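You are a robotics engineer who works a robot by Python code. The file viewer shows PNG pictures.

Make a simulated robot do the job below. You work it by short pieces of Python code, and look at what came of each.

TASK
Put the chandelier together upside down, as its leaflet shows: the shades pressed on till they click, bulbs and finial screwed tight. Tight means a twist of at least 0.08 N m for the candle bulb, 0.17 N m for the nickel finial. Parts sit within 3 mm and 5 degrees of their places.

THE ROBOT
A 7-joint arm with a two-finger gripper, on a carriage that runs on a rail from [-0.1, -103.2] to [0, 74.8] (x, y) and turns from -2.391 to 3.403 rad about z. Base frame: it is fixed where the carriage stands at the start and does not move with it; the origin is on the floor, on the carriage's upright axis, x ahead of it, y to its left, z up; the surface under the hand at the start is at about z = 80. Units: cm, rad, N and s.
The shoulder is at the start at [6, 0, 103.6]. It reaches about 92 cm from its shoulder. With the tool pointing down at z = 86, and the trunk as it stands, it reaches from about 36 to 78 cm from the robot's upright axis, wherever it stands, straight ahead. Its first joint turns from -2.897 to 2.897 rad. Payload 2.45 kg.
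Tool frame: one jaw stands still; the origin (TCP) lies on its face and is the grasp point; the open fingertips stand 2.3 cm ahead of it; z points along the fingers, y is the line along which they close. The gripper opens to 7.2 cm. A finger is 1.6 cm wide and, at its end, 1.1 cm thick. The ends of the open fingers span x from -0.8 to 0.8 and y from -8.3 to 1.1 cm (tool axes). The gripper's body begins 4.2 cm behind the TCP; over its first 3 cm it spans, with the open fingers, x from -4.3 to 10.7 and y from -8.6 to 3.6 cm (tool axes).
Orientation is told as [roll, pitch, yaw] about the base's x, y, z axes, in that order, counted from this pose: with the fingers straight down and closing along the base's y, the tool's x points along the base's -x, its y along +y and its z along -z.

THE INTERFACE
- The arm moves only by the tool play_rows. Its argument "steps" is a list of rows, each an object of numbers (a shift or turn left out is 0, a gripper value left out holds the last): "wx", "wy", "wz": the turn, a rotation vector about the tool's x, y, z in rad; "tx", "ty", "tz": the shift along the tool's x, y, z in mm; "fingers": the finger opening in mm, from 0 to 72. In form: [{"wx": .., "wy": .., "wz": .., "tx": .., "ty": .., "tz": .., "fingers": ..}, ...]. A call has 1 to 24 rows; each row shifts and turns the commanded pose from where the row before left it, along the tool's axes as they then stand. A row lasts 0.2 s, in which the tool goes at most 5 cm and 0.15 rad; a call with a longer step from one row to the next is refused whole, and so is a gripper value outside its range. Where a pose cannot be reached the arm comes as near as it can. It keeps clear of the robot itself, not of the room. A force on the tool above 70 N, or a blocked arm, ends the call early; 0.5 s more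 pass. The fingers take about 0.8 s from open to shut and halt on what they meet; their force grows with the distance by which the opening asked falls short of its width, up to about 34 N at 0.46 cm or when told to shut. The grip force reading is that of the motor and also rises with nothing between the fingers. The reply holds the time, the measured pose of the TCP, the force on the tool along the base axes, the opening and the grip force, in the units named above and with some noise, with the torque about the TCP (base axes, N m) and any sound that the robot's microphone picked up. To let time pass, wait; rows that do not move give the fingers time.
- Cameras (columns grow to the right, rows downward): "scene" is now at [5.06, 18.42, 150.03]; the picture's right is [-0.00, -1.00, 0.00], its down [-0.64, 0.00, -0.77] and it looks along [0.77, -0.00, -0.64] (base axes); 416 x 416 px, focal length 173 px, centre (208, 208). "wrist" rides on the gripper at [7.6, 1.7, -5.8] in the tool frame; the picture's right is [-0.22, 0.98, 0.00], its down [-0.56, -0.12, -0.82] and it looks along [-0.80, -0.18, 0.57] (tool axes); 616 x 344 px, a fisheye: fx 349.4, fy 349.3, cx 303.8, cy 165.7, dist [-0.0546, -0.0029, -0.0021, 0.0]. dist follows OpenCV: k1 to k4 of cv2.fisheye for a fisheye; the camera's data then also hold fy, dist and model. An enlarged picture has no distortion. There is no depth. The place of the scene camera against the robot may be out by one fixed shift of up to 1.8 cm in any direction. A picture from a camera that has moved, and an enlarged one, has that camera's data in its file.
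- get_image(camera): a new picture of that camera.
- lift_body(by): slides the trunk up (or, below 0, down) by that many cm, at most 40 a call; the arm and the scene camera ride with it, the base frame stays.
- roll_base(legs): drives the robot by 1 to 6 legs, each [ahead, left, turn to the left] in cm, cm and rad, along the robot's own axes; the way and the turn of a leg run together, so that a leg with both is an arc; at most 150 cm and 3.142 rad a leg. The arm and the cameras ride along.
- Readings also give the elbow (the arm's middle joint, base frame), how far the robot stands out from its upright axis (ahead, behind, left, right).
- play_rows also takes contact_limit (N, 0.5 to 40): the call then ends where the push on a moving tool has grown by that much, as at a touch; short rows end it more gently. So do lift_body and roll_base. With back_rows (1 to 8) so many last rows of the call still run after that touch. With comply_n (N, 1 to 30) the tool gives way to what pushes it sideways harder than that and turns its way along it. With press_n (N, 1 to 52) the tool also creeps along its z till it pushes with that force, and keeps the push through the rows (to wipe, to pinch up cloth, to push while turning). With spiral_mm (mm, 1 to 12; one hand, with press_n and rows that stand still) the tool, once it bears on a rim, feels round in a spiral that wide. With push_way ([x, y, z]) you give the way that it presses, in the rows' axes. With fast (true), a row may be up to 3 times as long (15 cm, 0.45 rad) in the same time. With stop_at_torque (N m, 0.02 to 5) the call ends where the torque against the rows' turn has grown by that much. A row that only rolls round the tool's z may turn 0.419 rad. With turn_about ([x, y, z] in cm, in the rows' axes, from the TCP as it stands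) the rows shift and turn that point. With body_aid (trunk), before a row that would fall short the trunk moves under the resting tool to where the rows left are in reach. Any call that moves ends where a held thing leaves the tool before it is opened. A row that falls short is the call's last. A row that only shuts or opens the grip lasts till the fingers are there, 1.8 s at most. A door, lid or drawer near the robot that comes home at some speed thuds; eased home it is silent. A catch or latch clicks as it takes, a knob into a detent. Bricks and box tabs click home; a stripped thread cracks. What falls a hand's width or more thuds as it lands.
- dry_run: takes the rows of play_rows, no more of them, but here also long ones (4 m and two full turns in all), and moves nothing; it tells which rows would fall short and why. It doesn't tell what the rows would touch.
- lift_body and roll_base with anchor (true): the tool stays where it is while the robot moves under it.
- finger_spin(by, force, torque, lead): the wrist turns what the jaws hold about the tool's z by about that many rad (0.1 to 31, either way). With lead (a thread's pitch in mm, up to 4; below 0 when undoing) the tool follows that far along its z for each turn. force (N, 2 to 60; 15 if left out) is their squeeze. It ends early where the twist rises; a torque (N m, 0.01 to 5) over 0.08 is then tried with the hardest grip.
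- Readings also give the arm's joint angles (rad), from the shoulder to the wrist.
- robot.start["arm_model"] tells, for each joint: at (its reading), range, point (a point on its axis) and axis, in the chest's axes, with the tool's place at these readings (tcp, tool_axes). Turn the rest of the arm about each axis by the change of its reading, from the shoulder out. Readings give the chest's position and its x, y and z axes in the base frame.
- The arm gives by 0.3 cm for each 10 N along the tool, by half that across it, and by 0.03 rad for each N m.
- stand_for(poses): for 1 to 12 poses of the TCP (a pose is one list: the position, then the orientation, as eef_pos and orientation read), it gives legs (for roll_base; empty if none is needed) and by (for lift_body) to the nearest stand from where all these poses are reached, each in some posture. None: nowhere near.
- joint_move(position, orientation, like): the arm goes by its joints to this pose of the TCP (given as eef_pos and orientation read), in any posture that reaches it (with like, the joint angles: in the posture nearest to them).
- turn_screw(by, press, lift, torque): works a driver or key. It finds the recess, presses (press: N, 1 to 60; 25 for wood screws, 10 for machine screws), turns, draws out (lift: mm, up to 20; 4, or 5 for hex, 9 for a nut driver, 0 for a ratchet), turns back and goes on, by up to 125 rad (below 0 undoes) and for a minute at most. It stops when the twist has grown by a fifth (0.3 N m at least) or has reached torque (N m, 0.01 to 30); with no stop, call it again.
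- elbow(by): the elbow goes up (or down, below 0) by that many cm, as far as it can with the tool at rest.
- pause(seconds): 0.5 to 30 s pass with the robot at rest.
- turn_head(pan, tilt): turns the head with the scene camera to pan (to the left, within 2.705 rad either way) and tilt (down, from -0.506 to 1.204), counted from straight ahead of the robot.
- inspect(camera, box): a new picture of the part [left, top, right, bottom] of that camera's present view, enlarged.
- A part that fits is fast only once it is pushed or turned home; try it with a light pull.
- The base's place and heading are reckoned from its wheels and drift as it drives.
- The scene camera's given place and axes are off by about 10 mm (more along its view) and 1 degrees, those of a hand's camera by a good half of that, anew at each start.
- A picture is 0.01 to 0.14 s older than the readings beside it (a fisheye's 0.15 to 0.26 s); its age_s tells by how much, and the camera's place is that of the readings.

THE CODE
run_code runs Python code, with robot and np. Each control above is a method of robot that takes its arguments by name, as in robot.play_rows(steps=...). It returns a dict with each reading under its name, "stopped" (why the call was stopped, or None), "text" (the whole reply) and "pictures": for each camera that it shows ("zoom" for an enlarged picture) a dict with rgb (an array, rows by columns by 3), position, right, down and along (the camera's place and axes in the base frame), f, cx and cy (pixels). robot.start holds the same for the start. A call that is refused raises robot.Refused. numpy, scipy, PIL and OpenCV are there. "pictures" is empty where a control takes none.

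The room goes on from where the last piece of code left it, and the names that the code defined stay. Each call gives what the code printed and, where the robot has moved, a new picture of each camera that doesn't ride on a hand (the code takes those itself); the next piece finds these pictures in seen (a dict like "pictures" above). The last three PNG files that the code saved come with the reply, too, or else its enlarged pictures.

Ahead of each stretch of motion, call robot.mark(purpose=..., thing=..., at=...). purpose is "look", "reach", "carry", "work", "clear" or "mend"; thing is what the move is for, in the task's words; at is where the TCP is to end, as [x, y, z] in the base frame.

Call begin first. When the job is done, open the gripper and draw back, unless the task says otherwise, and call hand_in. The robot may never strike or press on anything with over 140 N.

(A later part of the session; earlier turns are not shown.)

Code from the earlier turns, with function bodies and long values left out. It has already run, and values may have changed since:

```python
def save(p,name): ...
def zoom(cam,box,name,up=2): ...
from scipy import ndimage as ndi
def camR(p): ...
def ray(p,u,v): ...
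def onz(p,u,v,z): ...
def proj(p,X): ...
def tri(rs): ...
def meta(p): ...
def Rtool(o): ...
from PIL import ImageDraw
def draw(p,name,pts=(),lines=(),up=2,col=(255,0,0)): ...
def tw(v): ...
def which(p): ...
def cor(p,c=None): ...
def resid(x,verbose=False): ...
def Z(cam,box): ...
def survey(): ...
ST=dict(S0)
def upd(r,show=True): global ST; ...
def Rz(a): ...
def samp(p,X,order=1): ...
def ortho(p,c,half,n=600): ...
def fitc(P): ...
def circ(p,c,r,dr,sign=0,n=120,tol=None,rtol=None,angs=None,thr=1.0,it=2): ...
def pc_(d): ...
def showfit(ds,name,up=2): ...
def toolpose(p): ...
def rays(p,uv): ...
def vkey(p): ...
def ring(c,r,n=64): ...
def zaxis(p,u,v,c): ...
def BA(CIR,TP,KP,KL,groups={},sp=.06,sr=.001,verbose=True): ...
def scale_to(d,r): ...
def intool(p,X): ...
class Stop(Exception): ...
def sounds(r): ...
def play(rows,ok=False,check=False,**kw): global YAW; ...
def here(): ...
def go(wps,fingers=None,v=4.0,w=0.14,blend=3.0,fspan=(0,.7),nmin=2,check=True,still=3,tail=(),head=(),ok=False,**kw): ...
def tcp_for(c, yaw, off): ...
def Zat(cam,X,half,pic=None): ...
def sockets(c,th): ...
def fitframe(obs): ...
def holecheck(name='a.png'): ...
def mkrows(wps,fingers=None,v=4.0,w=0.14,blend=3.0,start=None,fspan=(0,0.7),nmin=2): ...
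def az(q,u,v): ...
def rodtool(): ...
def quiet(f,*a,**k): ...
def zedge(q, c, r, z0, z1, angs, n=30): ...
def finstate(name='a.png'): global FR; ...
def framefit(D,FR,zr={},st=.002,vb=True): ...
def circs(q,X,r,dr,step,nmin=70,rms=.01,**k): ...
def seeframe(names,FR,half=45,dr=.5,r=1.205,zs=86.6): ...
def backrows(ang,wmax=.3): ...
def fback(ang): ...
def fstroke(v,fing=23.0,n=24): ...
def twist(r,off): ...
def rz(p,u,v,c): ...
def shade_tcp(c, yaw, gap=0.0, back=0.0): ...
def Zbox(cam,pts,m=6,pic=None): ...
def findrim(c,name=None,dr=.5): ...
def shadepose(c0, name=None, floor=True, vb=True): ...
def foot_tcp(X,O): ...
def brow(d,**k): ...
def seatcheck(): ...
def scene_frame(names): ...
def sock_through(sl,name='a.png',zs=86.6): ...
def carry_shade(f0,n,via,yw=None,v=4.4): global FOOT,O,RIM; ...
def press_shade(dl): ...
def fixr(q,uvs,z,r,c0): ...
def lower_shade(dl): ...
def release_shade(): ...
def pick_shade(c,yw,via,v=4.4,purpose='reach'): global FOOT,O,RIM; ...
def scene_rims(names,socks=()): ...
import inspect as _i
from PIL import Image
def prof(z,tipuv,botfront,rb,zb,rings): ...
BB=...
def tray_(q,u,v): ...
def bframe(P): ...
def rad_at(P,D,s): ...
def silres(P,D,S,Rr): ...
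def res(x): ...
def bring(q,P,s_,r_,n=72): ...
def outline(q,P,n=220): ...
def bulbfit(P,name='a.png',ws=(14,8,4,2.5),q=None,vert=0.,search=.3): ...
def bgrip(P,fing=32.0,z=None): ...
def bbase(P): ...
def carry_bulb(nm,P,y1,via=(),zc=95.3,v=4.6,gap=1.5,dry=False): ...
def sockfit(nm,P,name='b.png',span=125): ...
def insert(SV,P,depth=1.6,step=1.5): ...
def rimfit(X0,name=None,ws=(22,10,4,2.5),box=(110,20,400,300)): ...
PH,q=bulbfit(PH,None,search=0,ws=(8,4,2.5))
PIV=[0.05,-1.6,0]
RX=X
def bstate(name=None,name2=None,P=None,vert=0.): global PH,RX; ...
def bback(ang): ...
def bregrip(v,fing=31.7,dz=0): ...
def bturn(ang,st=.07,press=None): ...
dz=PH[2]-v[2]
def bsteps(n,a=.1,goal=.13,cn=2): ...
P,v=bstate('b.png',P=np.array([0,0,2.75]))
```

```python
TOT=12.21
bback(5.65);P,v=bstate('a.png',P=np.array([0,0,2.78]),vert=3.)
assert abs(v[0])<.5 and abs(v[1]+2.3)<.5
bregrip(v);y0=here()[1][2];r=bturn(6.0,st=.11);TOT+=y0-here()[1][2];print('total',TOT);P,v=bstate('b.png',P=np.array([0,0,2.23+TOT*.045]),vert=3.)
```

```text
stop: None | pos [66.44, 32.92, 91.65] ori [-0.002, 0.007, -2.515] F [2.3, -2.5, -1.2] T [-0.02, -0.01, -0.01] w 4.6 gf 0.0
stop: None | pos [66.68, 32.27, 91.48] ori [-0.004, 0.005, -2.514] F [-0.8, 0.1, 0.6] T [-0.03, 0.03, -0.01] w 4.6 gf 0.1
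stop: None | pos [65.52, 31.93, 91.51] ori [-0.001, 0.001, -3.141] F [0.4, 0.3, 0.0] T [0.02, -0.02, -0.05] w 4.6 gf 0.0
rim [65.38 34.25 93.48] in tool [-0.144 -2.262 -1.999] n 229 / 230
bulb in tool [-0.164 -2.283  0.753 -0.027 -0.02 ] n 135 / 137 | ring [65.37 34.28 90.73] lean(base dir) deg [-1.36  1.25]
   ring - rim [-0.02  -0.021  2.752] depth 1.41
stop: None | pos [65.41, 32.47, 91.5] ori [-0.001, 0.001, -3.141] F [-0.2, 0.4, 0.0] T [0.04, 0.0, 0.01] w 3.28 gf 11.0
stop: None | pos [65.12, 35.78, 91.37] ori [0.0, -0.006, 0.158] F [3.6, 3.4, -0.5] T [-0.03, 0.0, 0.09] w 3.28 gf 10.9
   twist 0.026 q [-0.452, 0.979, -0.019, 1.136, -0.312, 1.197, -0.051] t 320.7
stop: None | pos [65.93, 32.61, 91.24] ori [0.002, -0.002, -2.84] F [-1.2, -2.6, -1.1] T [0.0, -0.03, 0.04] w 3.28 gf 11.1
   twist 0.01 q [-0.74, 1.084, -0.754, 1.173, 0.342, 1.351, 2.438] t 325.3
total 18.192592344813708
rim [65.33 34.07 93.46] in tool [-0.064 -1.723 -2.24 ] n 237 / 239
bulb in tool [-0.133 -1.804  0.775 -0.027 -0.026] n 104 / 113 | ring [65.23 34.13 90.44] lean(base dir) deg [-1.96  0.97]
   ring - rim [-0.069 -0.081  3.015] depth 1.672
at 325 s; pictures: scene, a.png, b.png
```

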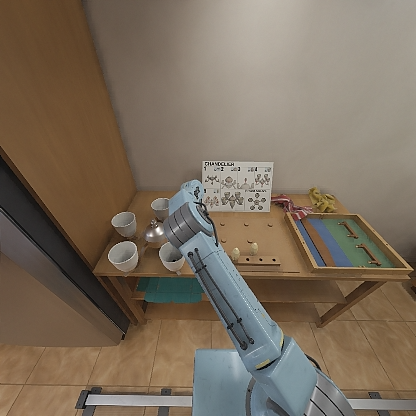

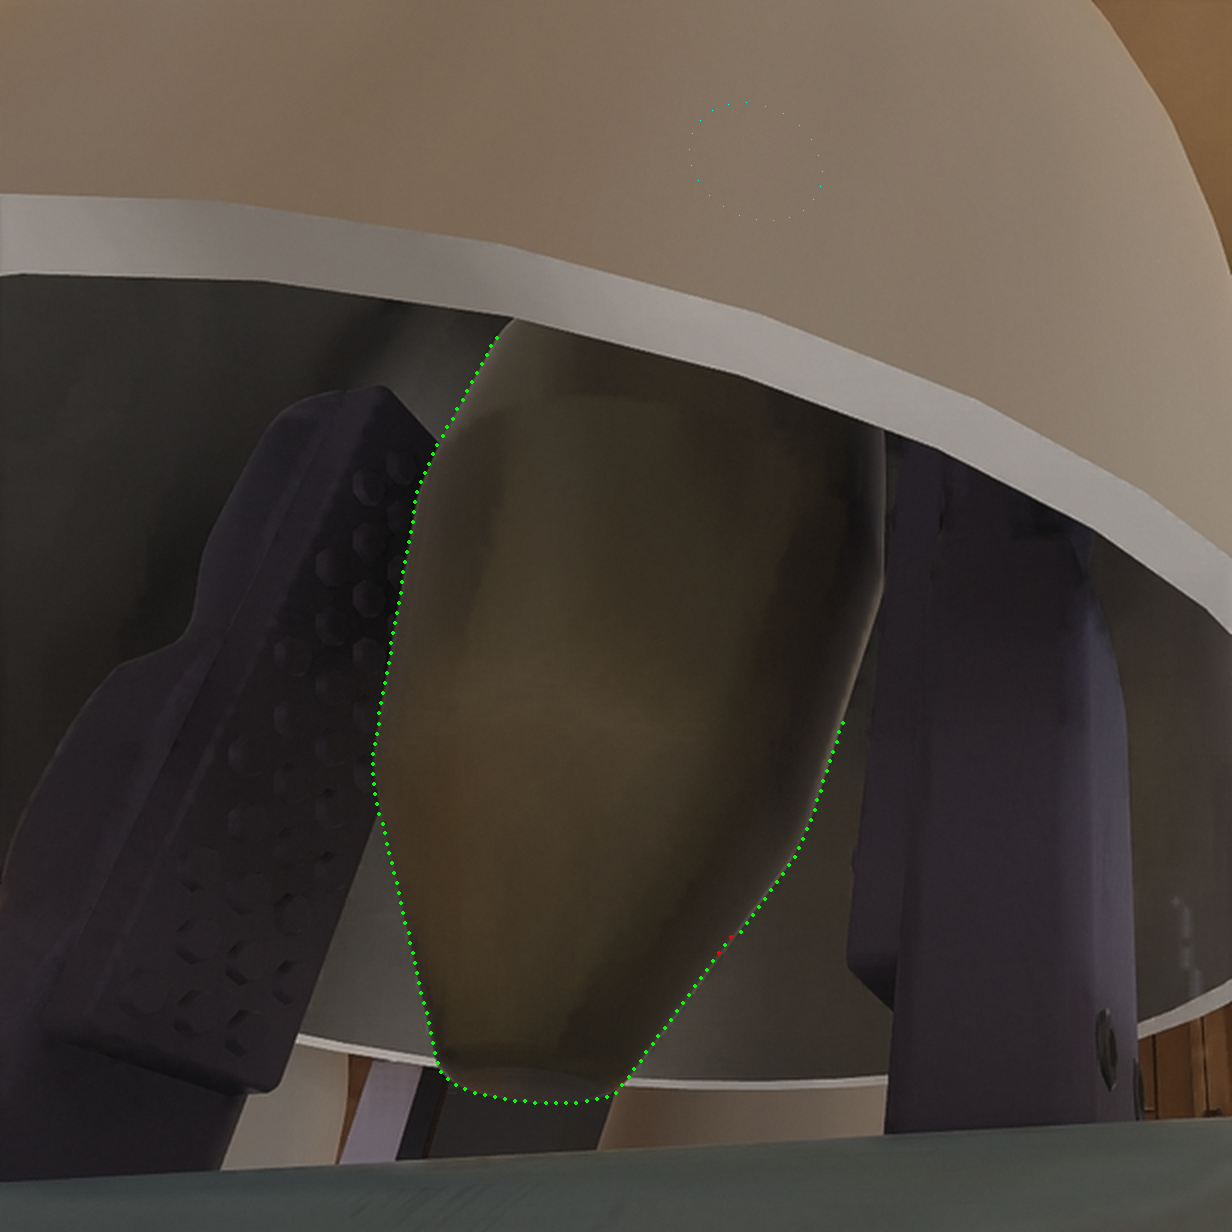

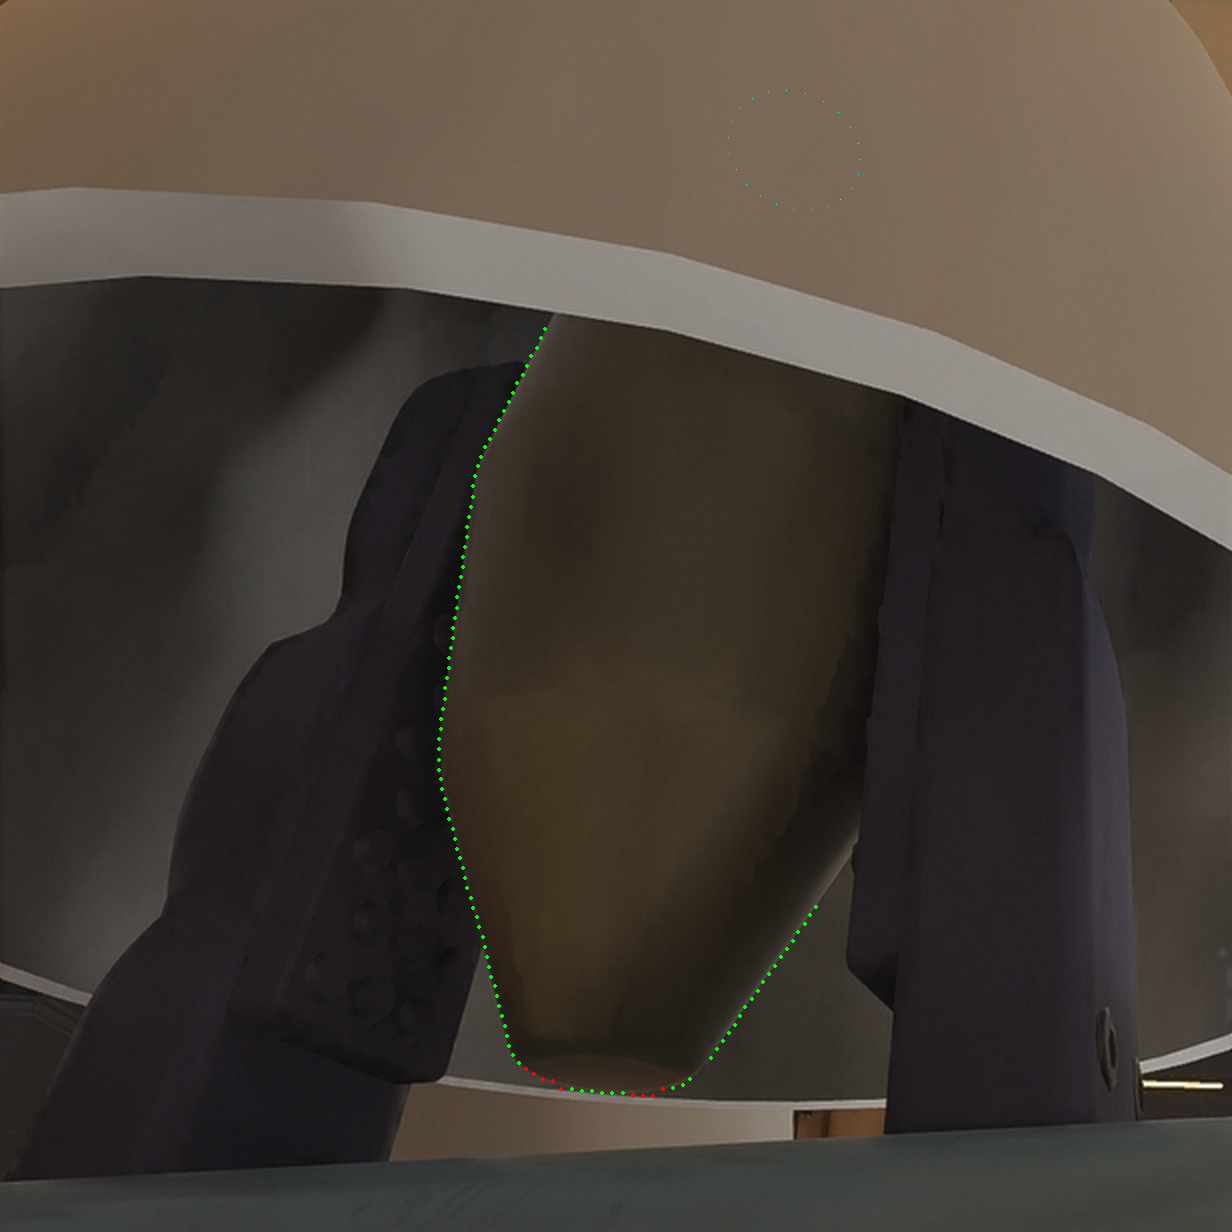

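```python
bback(5.9);P,v=bstate(None,P=np.array([0,0,3.0]),vert=10.)
assert abs(v[0])<.5 and abs(v[1]+2.3)<.5
bregrip(v,30.6,dz=1.5);y0=here()[1][2];r=bturn(5.9,st=.12);TOT+=y0-here()[1][2];print('total',TOT);P,v=bstate('b.png',P=np.array([0,0,2.2+TOT*.045]),vert=10.)
```

```text
stop: None | pos [65.92, 32.52, 91.48] ori [0.001, 0.001, -2.843] F [1.1, -3.5, -0.8] T [-0.01, 0.02, 0.04] w 4.6 gf 0.0
stop: None | pos [65.92, 32.1, 91.42] ori [0.002, -0.001, -2.839] F [-0.3, 0.0, 1.3] T [0.0, 0.0, -0.01] w 4.6 gf 0.1
stop: None | pos [65.02, 32.12, 91.52] ori [0.0, 0.005, 3.06] F [0.9, -0.1, 1.1] T [0.03, 0.02, 0.01] w 4.6 gf 0.0
rim [65.41 34.3  93.46] in tool [ 0.067 -2.16  -1.992] n 230 / 231
bulb in tool [ 0.06  -2.155  1.04  -0.024 -0.014] n 134 / 137 | ring [65.42 34.3  90.43] lean(base dir) deg [-0.94  0.95]
   ring - rim [-0.007  0.005  3.031] depth 1.689
stop: None | pos [65.42, 32.56, 91.27] ori [0.0, 0.005, 3.058] F [0.4, -0.9, -0.2] T [-0.01, -0.02, 0.02] w 3.27 gf 18.4
stop: stopped in row 6: the torque grew by the amount asked; the commanded pose is now the measured one | pos [64.46, 32.83, 91.36] ori [-0.001, 0.003, 2.419] F [0.7, 0.0, -1.3] T [0.02, -0.01, -0.13] w 3.27 gf 18.9
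   twist -0.122 q [-0.176, 0.974, 0.454, 1.248, -0.771, 1.19, -2.051] t 334.8
total 18.83445947324565
rim [65.46 34.3  93.59] in tool [-0.15  -1.749 -2.189] n 259 / 259
bulb in tool [-0.273 -1.862  0.917 -0.005 -0.012] n 113 / 114 | ring [65.46 34.47 90.48] lean(base dir) deg [0.53 0.61]
   ring - rim [-0.123 -0.114  3.106] depth 1.764
at 335 s; pictures: scene, b.png
```

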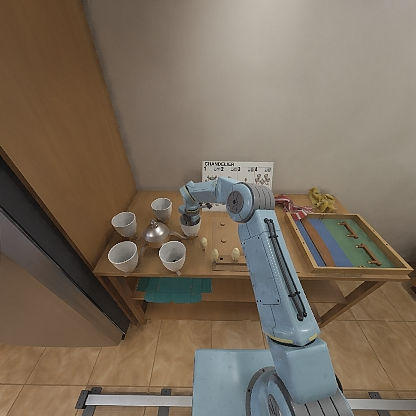

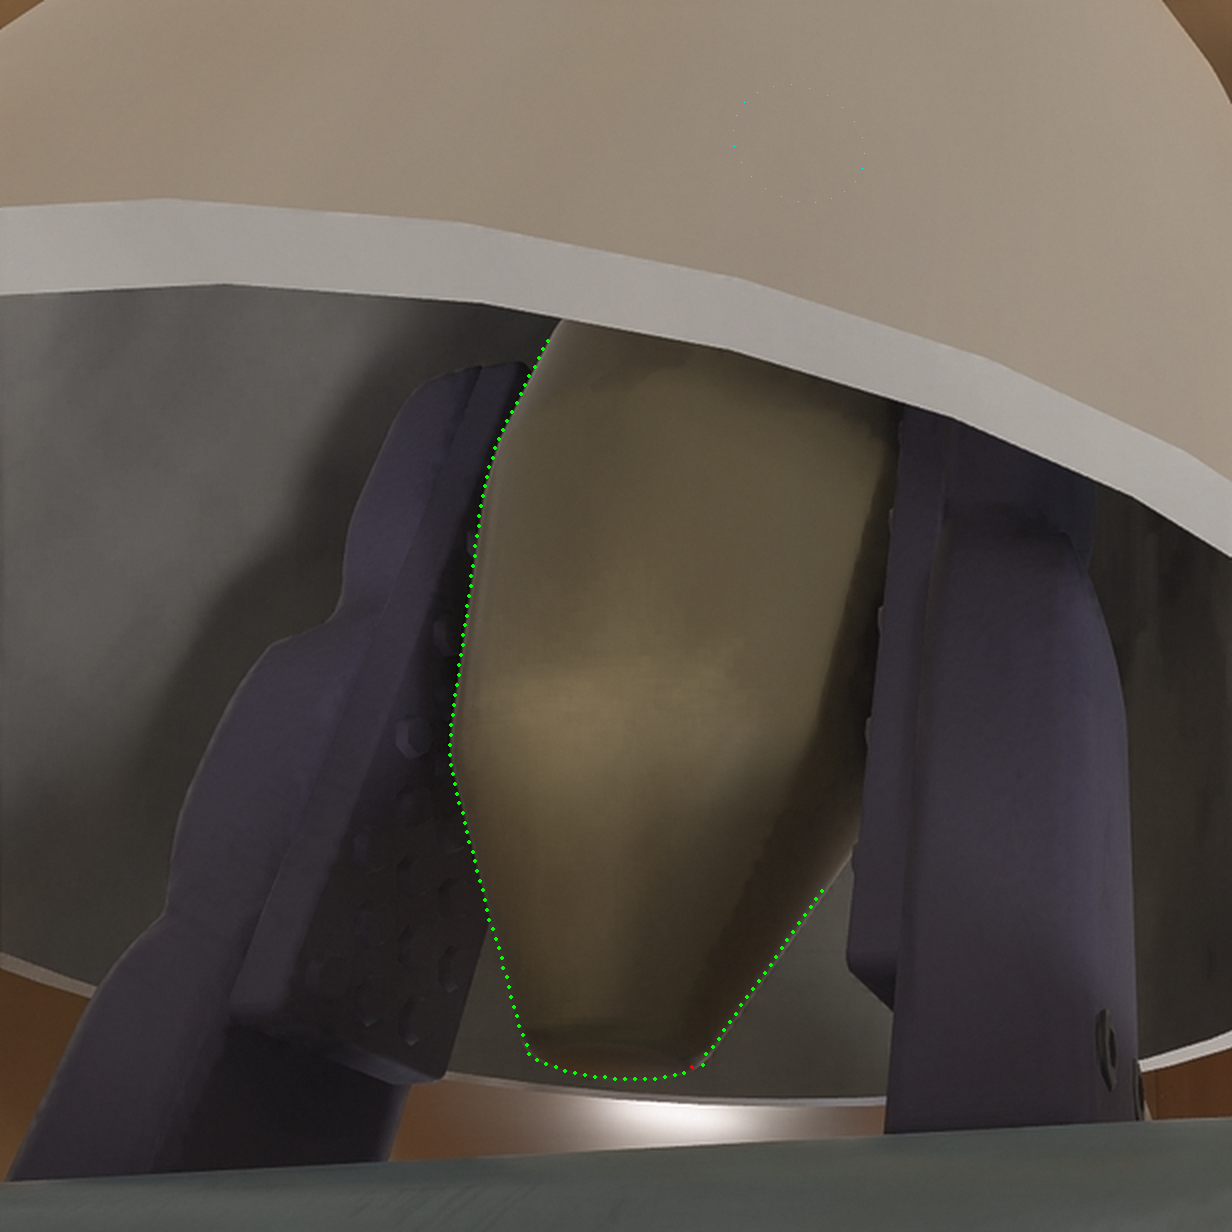

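```python
r=bsteps(5,.045,goal=.15,cn=None)
```

```text
0 yaw 2.378 F [1.7, -1.6, -0.6] Tz 0.08 twist 0.117 t 335.4 None
1 yaw 2.335 F [0.3, -1.7, -0.9] Tz 0.09 twist 0.113 t 336.0 None
2 yaw 2.292 F [0.0, -1.7, 0.1] Tz 0.15 twist 0.171 t 336.7 None
at 337 s; pictures: scene
```

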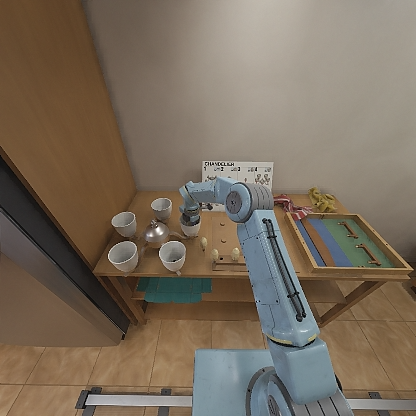

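```python
def brelease():
    T,o,_=here();robot.mark(purpose='clear',thing='candle bulb',at=(T+[0,0,8]).tolist())
    play([dict(fingers=47)]);play([dict(ty=5.5,tz=-2)]);T,o,_=here();return [(np.r_[T[:2],99.5],None)]
def reach_bulb(b,yw,via,zt=98.,v=4.6):
    B=np.array(BB[b]);G=tcp_for(B+[-.08,.15,6.6],yw,[0,-2.7,0]);robot.mark(purpose='reach',thing='candle bulb',at=G.tolist())
    r=go(via+[(np.r_[G[:2],zt],yw),(G,yw)],fingers=56,v=v,w=.147,fspan=(.25,.7),still=2)
    return bulbfit([0,-2.7,.8,0,0],'b.png',vert=3.)[0]
via=brelease();P,v=bstate('a.png',P=np.array([0,0,3.06]),vert=10.)
P=reach_bulb('b4',1.6,via)
```

```text
stop: None | pos [64.21, 33.0, 91.24] ori [0.0, 0.002, 2.283] F [-1.2, -1.7, -0.8] T [-0.04, 0.01, 0.02] w 4.68 gf 0.1
stop: None | pos [63.84, 32.72, 91.52] ori [0.0, 0.002, 2.283] F [-0.7, 0.1, -0.7] T [-0.01, 0.01, -0.01] w 4.68 gf 0.0
rim [65.45 34.39 93.64] in tool [-0.189 -2.246 -1.942] n 234 / 234
bulb in tool [-0.221 -2.264  1.132 -0.003  0.003] n 132 / 132 | ring [65.46 34.42 90.57] lean(base dir) deg [ 0. -0.]
   ring - rim [-0.032 -0.018  3.074] depth 1.732
stop: None | pos [51.65, 4.69, 87.02] ori [0.002, -0.001, 1.604] F [0.5, -0.5, 0.3] T [-0.01, -0.03, -0.01] w 5.56 gf 0.2
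   at [51.571  4.658 87.137] [ 0.    -0.001  1.605] q [0.25, 0.691, 0.248, 2.025, -0.489, 0.541, -1.482] rows 16 t 341.1
bulb in tool [-0.184 -2.442  0.644  0.    -0.003] n 209 / 209 | ring [54.    4.92 86.49] lean(base dir) deg [0.13 0.06]
at 341 s; pictures: scene, a.png, b.png
```

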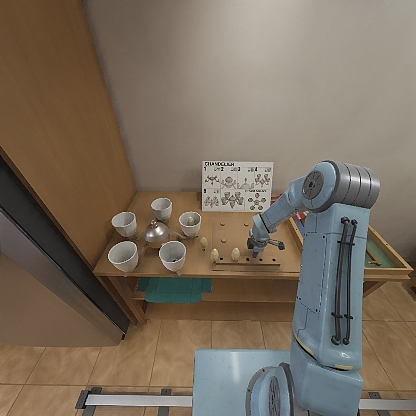

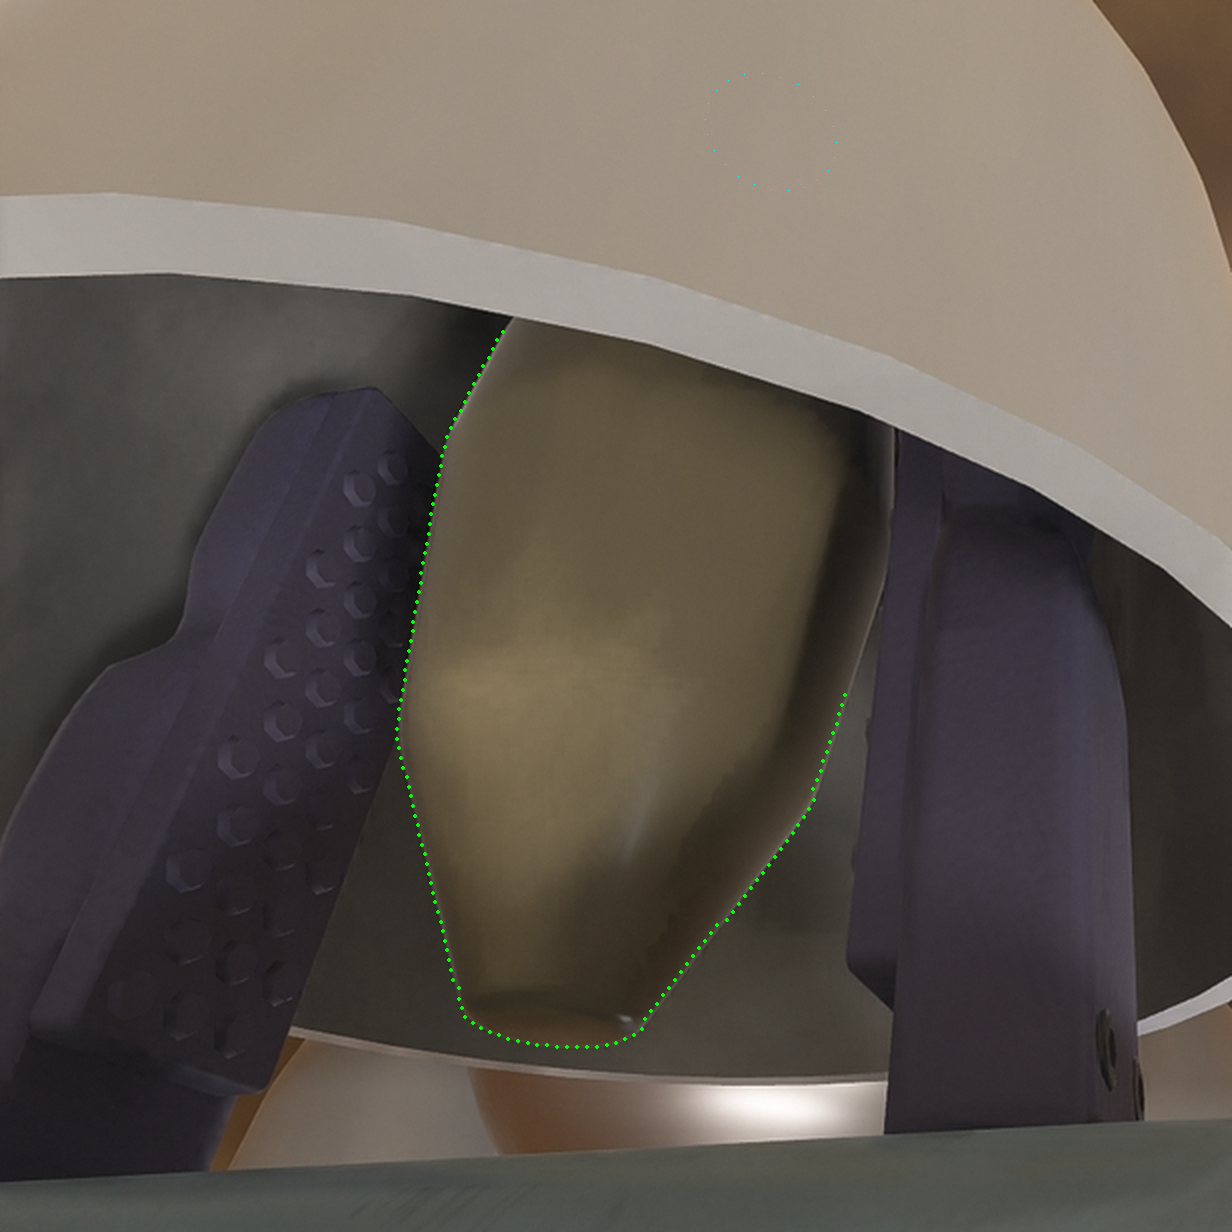

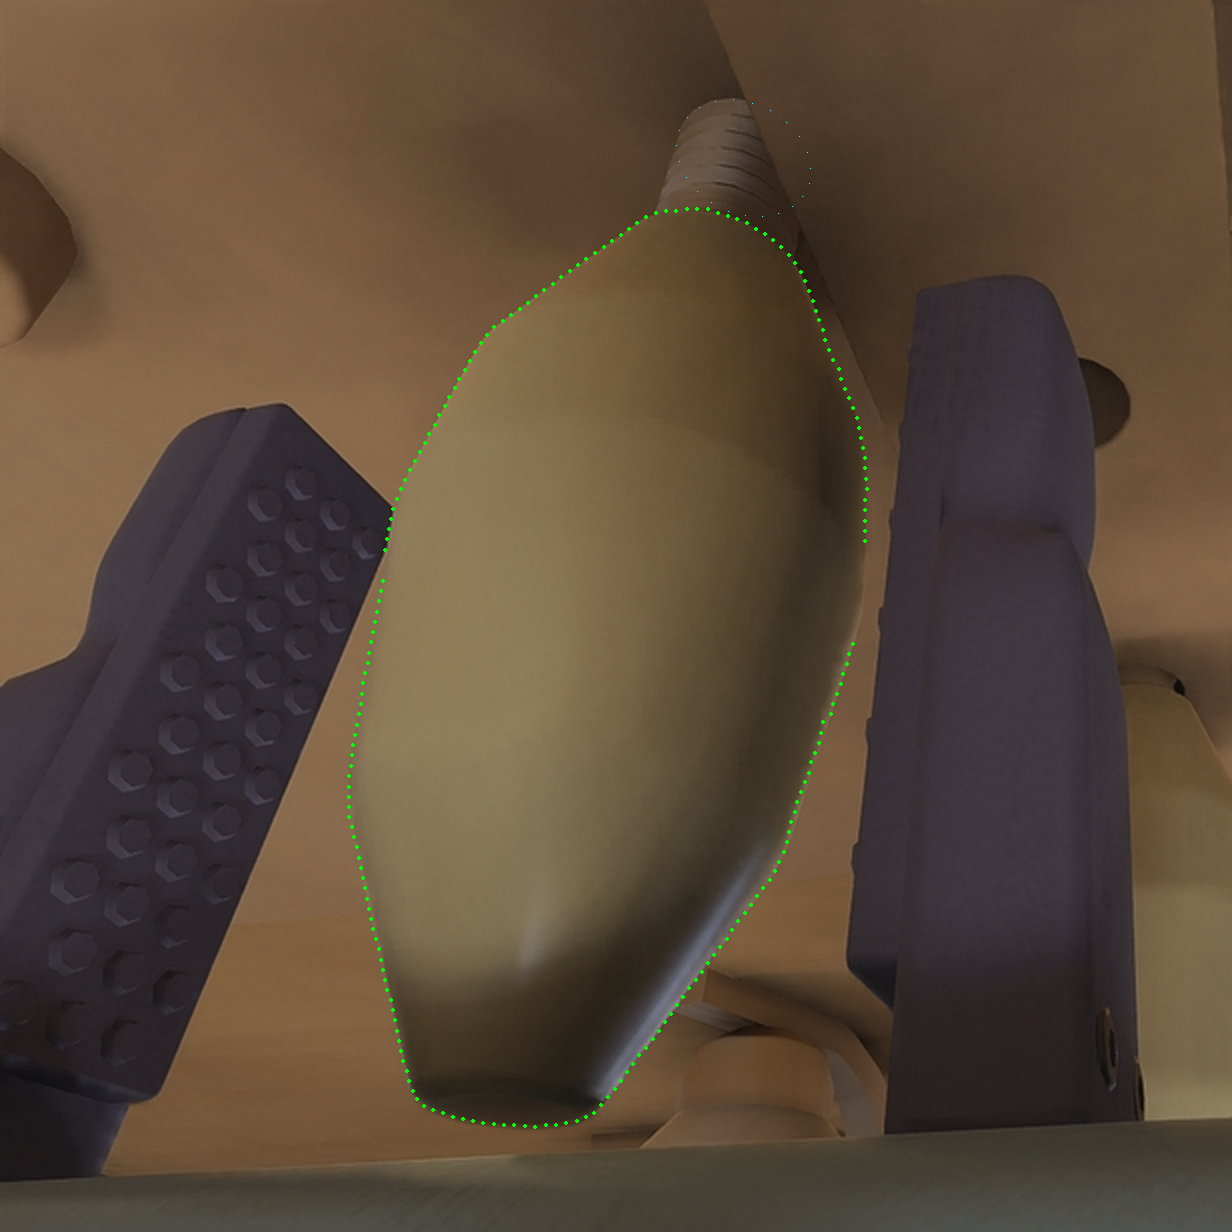

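```python
r=bgrip(P,31.5)
PH,q=bulbfit([-.06,-1.75,P[2],0,0],None,search=.1);assert 3.15<r['grip_width']<3.45 and np.abs(PH[3:]).max()<.04
exec(_i.getsource(carry_bulb).replace("B+[0,0,4.5]","B+[lx,ly,4.5]").replace("dry=False","dry=False,lx=0,ly=0"))
r=carry_bulb('NR',PH,3.6,via=[([49,29,96.3],.75)],lx=.3)
PH,q=bulbfit(PH,None,search=0,ws=(8,4,2.5));SV=sockfit('NR',PH);print(ST["joints allow a turn about the tool's z of"],ST['elbow'])
```

```text
stop: None | pos [52.19, 4.73, 87.0] ori [0.002, -0.001, 1.606] F [0.4, 0.0, 0.3] T [0.03, -0.04, 0.0] w 3.31 gf 11.4
bulb in tool [-0.136 -1.715  0.622 -0.019 -0.018] n 156 / 156 | ring [53.93  4.81 86.56] lean(base dir) deg [0.89 1.25]
rows 18
stop: None | pos [47.49, 38.19, 93.83] ori [0.005, -0.002, -2.685] F [0.4, -0.2, -1.1] T [0.02, 0.01, -0.03] w 3.31 gf 11.4
   at [47.728 38.079 94.056] [ 0.005 -0.002  3.599] q [-0.136, 0.773, 0.747, 1.777, -0.946, 1.019, -2.667] rows 20 t 346.8
bulb in tool [-0.155 -1.73   0.63  -0.015 -0.014] n 154 / 156 | ring [46.82 39.56 93.42] lean(base dir) deg [-1.08  0.08]
socket [46.885 39.47  86.777] n 97 r 1.213 in tool [-0.129 -1.653  7.271] base [-0.235 -1.808  6.117] delta [0.106 0.155 1.154]
[6.283, -0.349] [35.76, 14.05, 130.88]
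at 347 s; pictures: scene, b.png
```

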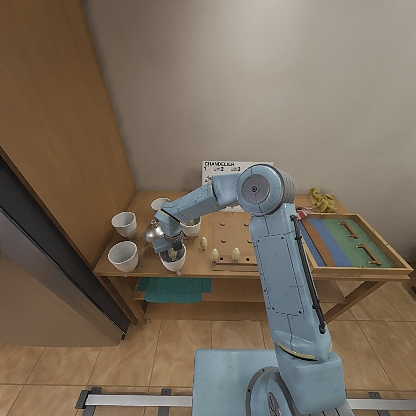

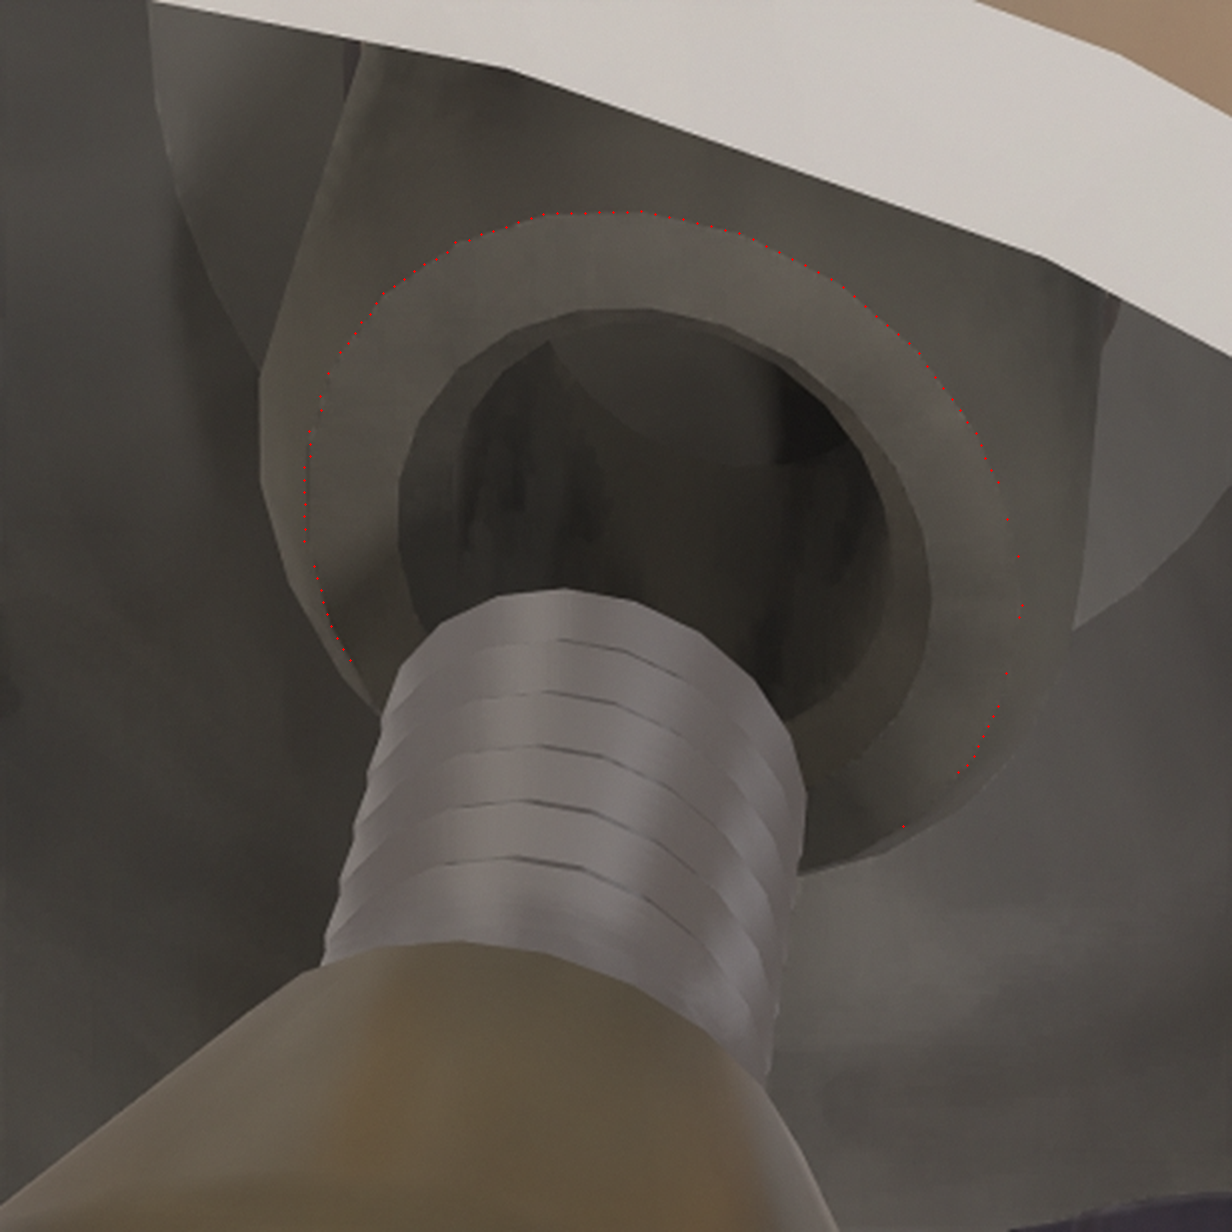

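```python
def sockall(nm,P,name='b.png'):
    global RX
    v1=sockfit(nm,P,name);q=Z('wrist',[190,0,285,50]);T,R=toolpose(q);X=T+R@v1;cp=cor(q)['position'];a0=np.degrees(np.arctan2(*(cp-X)[1::-1]))
    d=circ(q,X,.893,.04,sign=1,rtol=.03,angs=(a0-115,a0+115),thr=.5);v2=R.T@(scale_to(d,.893)-T)
    v3,RX=rimfit(X+[0,0,6.83],None,box=(20,0,480,120));v3=v3+R.T@[0,0,-6.83]
    print('outer',v1,'chamfer',v2,d['n'],'rim',v3);v=np.median([v1,v2,v3],0);print('delta',v-bbase(P));return v
SV=sockall('NR',PH,None)
print(robot.dry_run(steps=[dict(tz=20)]+[dict(wz=.3,tx=-4.73,ty=-.71)]*23)['text'])
```

```text
socket [46.889 39.469 86.788] n 99 r 1.214 in tool [-0.125 -1.651  7.261] base [-0.235 -1.808  6.117] delta [0.11  0.157 1.144]
rim [46.91 39.46 93.64] in tool [-0.126 -1.602  0.412] n 265 / 266
outer [-0.125 -1.651  7.261] chamfer [-0.119 -1.647  7.254] 120 rim [-0.114 -1.633  7.242]
delta [0.116 0.161 1.136]
every row is in reach
at 347 s; pictures: scene, 861_zoom.png, 862_zoom.png, 863_zoom.png
```

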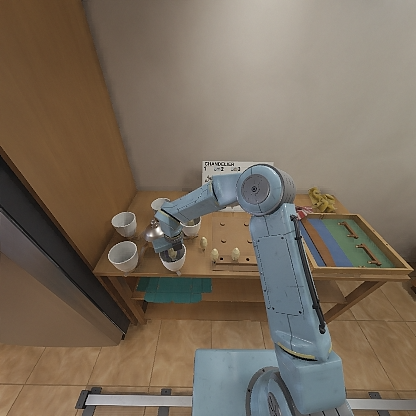

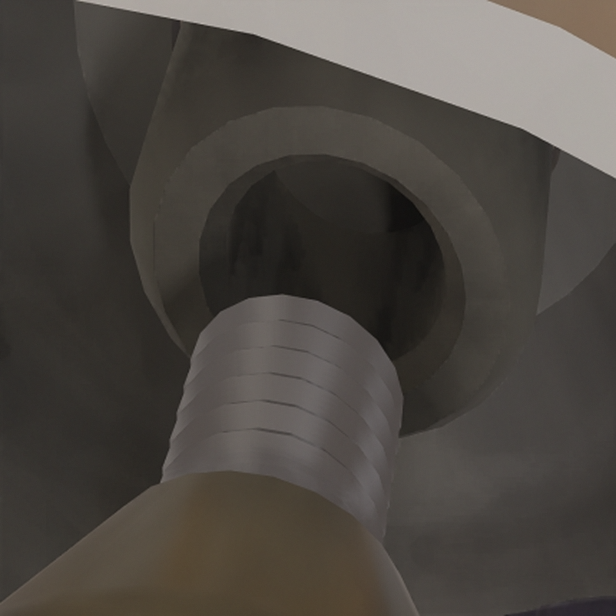

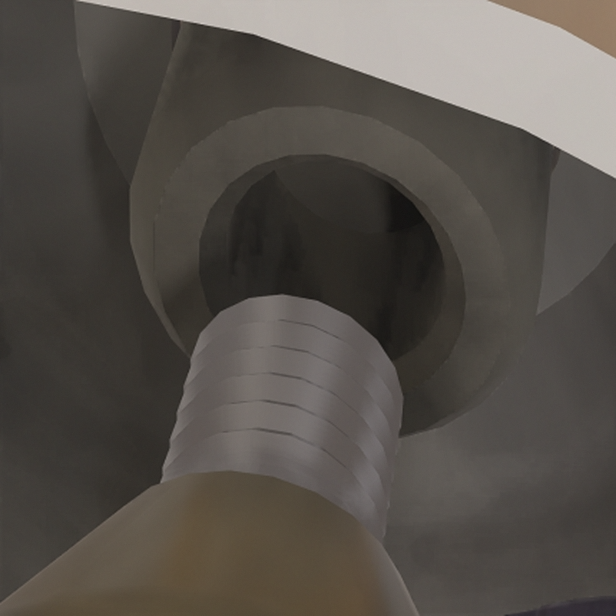

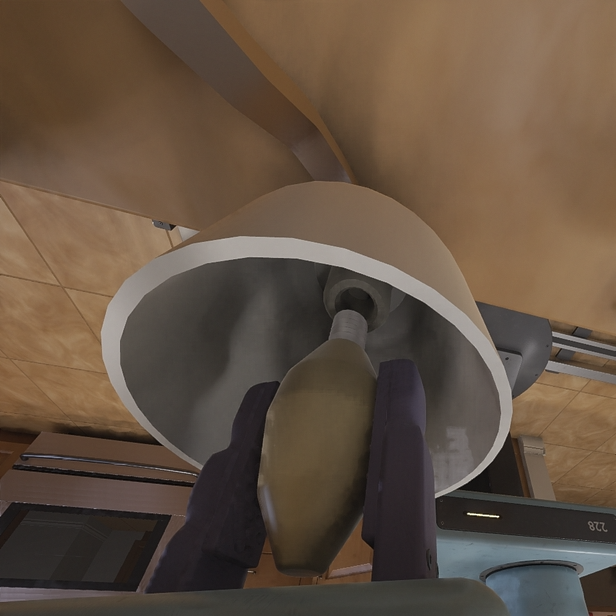

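```python
def setpiv(v):
    global PIV
    PIV=[float(v[0]+.15),-1.65,0]
def first_turn(SV,ang):
    global TOT,D0
    r=insert(SV,PH,depth=1.2);P,v=bstate(None,P=np.array([0,0,2.2]),vert=3.);D0=P[2]-v[2]
    assert r['stopped'] and 2.0<D0<2.5 and np.abs(P[:2]-v[:2]).max()<.25
    setpiv(v);robot.mark(purpose='work',thing='candle bulb',at=[float(RX[0]),float(RX[1]),91.3])
    y0=here()[1][2];r=bturn(ang,st=.12,press=2.5);TOT=y0-here()[1][2];P,v=bstate('a.png',P=np.array([0,0,D0+TOT*.045]),vert=3.);print('total',TOT,'expected',D0+TOT*.045);return P,v
P,v=first_turn(SV,6.6)
```

```text
stop: stopped in row 11: the force on the tool changed by as much as was asked; the commanded pose now lies on the row's line, as far along as the tool got | pos [47.83, 37.98, 92.37] ori [0.003, -0.002, -2.686] F [-0.1, 0.9, -1.2] T [0.08, 0.0, -0.01] w 3.31 gf 11.5
depth in socket 0.48938397934818845
rim [46.71 39.52 93.6 ] in tool [-0.301 -1.857 -1.174] n 255 / 257
bulb in tool [-0.393 -1.969  0.915 -0.018  0.01 ] n 120 / 130 | ring [46.58 39.58 91.52] lean(base dir) deg [-0.81 -1.08]
   ring - rim [-0.092 -0.112  2.089] depth 0.747
stop: None | pos [46.24, 41.03, 91.77] ori [0.0, -0.002, 0.299] F [0.5, 1.3, 2.2] T [0.01, 0.02, 0.07] w 3.31 gf 11.2
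   twist 0.054 q [-0.705, 0.691, -0.021, 1.761, -0.19, 0.803, 0.169] t 356.1
stop: None | pos [47.23, 37.86, 91.78] ori [0.0, 0.0, -2.997] F [-0.1, 0.0, 1.1] T [-0.02, -0.05, -0.01] w 3.31 gf 11.6
   twist -0.012 q [-1.234, 0.894, -0.929, 1.806, 0.602, 1.084, 2.604] t 361.5
rim [46.75 39.5  93.57] in tool [-0.234 -1.727 -1.847] n 259 / 261
bulb in tool [-0.02  -1.512  0.406 -0.062 -0.047] n 90 / 97 | ring [46.99 39.32 91.32] lean(base dir) deg [-3.86  2.28]
   ring - rim [0.214 0.215 2.253] depth 0.911
total 6.594358246401184 expected 2.385749236559464
at 361 s; pictures: scene, a.png
```

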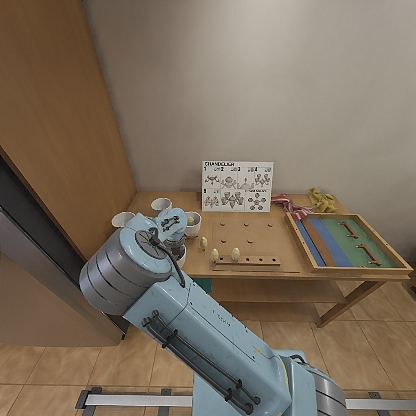

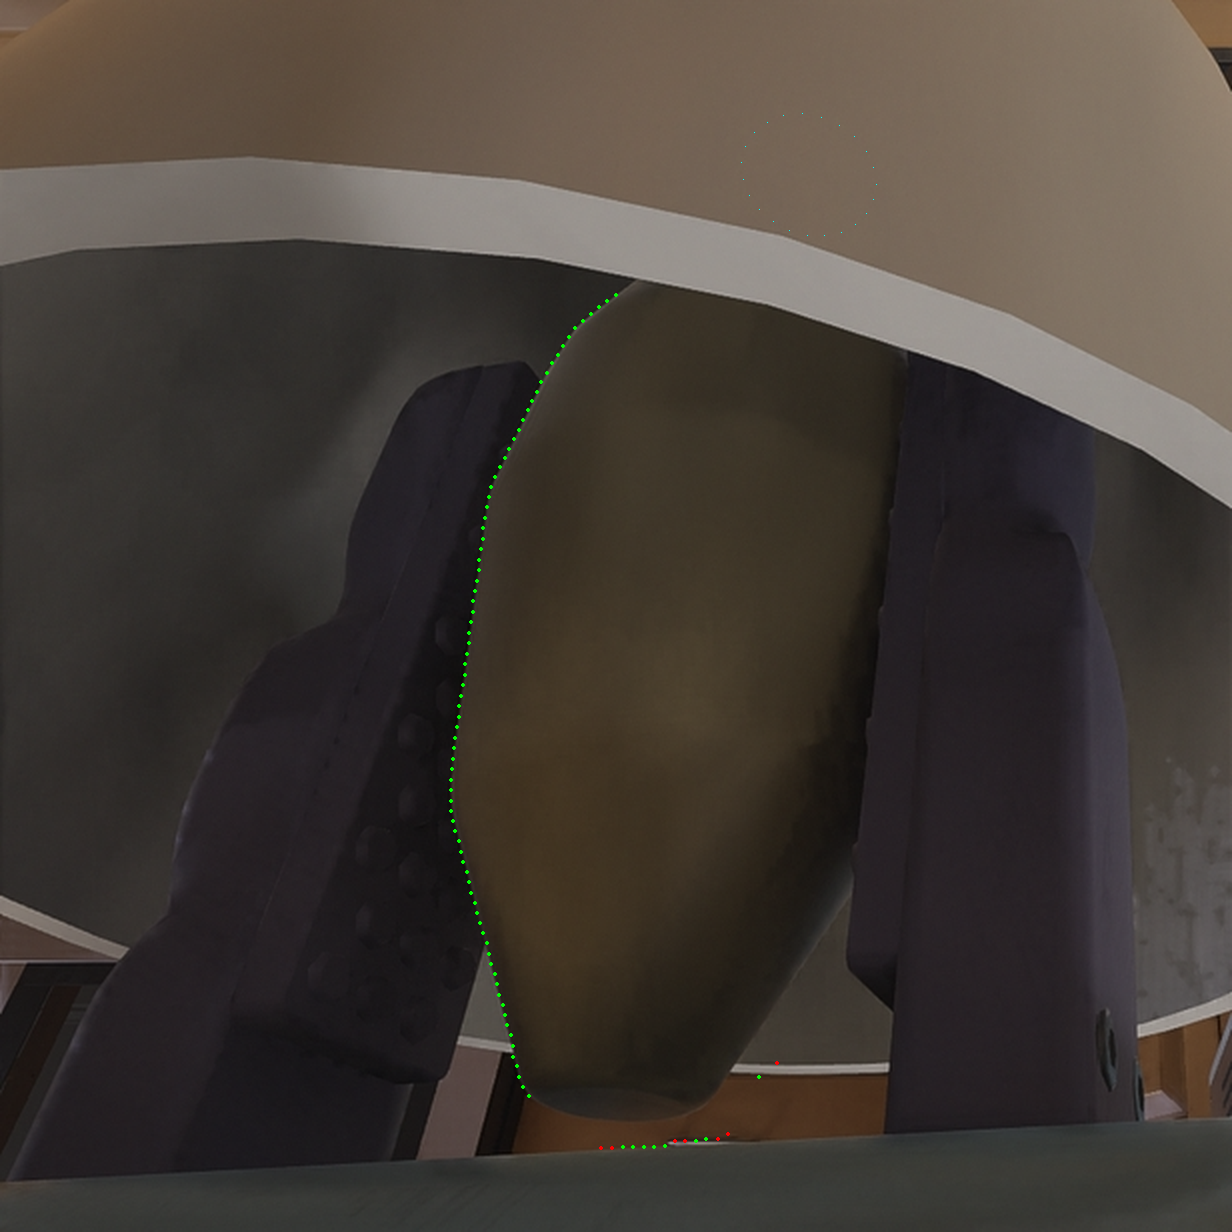

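```python
def bdepth(name=None):
    global RX
    v,RX=rimfit(RX,None,box=(10,20,500,300));q=Z('wrist',[105,20,290,305]);vt=toolpose(q)[1].T@[0,0,-1]
    im=ndi.gaussian_filter(np.asarray(q['rgb']).astype(float),(1.5,1.5,0));Y=im.mean(2)+8
    F=np.stack([np.log(Y)*.6,(im[...,0]-im[...,1])/Y*2,(im[...,1]-im[...,2])/Y*2],-1);Gy,Gx=np.gradient(F,axis=(0,1))
    def sc(d,l,t):
        P=np.r_[v+vt*d+l*np.array([.54,-.84,0]),vt[:2]+t*np.array([.54,-.84])];U,N=outline(q,P,160);cc=[U[:,1]-.5,U[:,0]-.5]
        g=np.sqrt(sum((ndi.map_coordinates(Gx[...,k],cc,order=1)*N[:,0]+ndi.map_coordinates(Gy[...,k],cc,order=1)*N[:,1])**2 for k in range(3)));m=(U[:,1]>200)&(U[:,0]<410);return np.sqrt(np.minimum(g,.08))[m].mean(),U[m]
    b=max((sc(d,l,0)[0],d,l) for d in np.arange(1.7,3.3,.05) for l in np.arange(-.09,.1,.03))
    b=max((sc(d,l,t)[0],d,l,t) for d in b[1]+np.arange(-.06,.061,.015) for l in b[2]+np.arange(-.045,.046,.015) for t in (-.016,-.008,0,.008,.016))
    print('   ring below rim %.3f (seated 3.07) side %.3f tilt %.3f score %.3f -> %.1f rad left'%(b[1],b[2],b[3],b[0],(3.07-b[1])/.0449))
    if name:
        I=Image.fromarray(np.asarray(q['rgb']).astype(np.uint8));d=ImageDraw.Draw(I)
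        for e in sc(*b[1:])[1]: d.point(tuple(e),fill=(0,255,0))
        I.save(name)
    return b[1],v
D,v=bdepth('a.png')
```

```text
rim [46.75 39.5  93.57] in tool [-0.234 -1.727 -1.847] n 259 / 260
   ring below rim 2.500 (seated 3.07) side 0.015 tilt 0.000 score 0.272 -> 12.7 rad left
at 361 s; pictures: a.png
```

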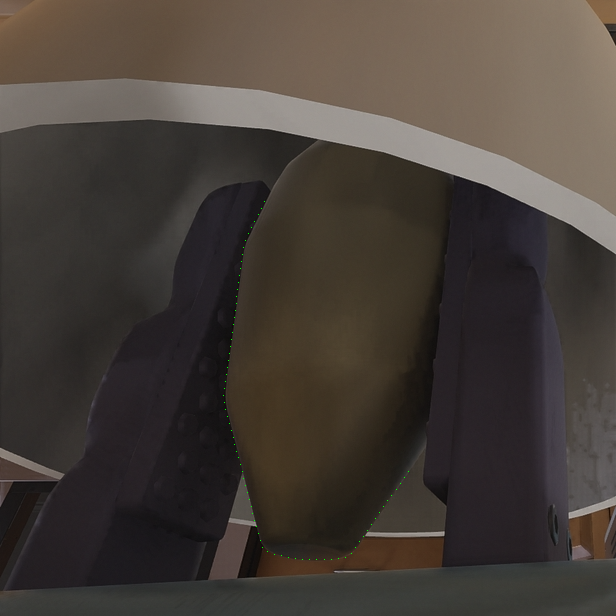

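```python
def next_turn(back,ang,fing=31.5,st=.13):
    global TOT
    bback(back);D,v=bdepth(None);assert abs(v[0])<.55 and abs(v[1]+2.3)<.5
    bregrip(v,fing);setpiv([-.09]);y0=here()[1][2];r=bturn(ang,st=st);TOT+=y0-here()[1][2];print('total',TOT);return r
r=next_turn(6.6,6.6);D,v=bdepth('a.png')
```

```text
stop: None | pos [47.18, 37.88, 91.65] ori [0.0, -0.001, -2.997] F [0.1, -3.3, -0.5] T [-0.01, -0.05, 0.01] w 4.57 gf 0.0
stop: None | pos [47.35, 37.38, 91.62] ori [-0.002, -0.001, -2.997] F [-0.1, 0.3, -0.5] T [0.02, -0.04, 0.01] w 4.57 gf 0.0
stop: None | pos [47.95, 37.55, 91.61] ori [0.0, -0.004, -2.679] F [0.6, -0.4, -0.3] T [0.01, 0.02, -0.02] w 4.57 gf 0.2
stop: None | pos [47.95, 37.55, 91.62] ori [0.001, -0.005, -2.682] F [-0.4, 0.3, -0.6] T [0.01, -0.02, 0.0] w 4.57 gf 0.1
rim [46.79 39.46 93.47] in tool [-0.263 -2.21  -1.931] n 247 / 249
   ring below rim 2.515 (seated 3.07) side 0.015 tilt 0.008 score 0.256 -> 12.4 rad left
stop: None | pos [47.48, 37.95, 91.58] ori [0.001, -0.003, -2.682] F [1.4, -0.3, -0.6] T [0.01, 0.01, -0.06] w 3.3 gf 13.8
stop: None | pos [46.53, 41.07, 91.4] ori [0.002, 0.006, 0.301] F [-1.5, 0.4, -0.2] T [0.0, -0.03, 0.0] w 3.3 gf 13.6
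   twist 0.022 q [-0.688, 0.7, 0.0, 1.754, -0.204, 0.801, 0.18] t 376.3
stop: None | pos [47.02, 37.74, 91.24] ori [0.005, 0.001, -3.0] F [0.6, -1.4, -0.2] T [0.01, 0.07, -0.01] w 3.3 gf 13.5
   twist -0.003 q [-1.232, 0.89, -0.915, 1.813, 0.599, 1.066, 2.62] t 381.3
total 13.19658148616109
rim [46.92 39.56 93.61] in tool [-0.053 -1.732 -2.203] n 250 / 251
   ring below rim 2.800 (seated 3.07) side 0.015 tilt 0.000 score 0.267 -> 6.0 rad left
at 381 s; pictures: scene, a.png
```

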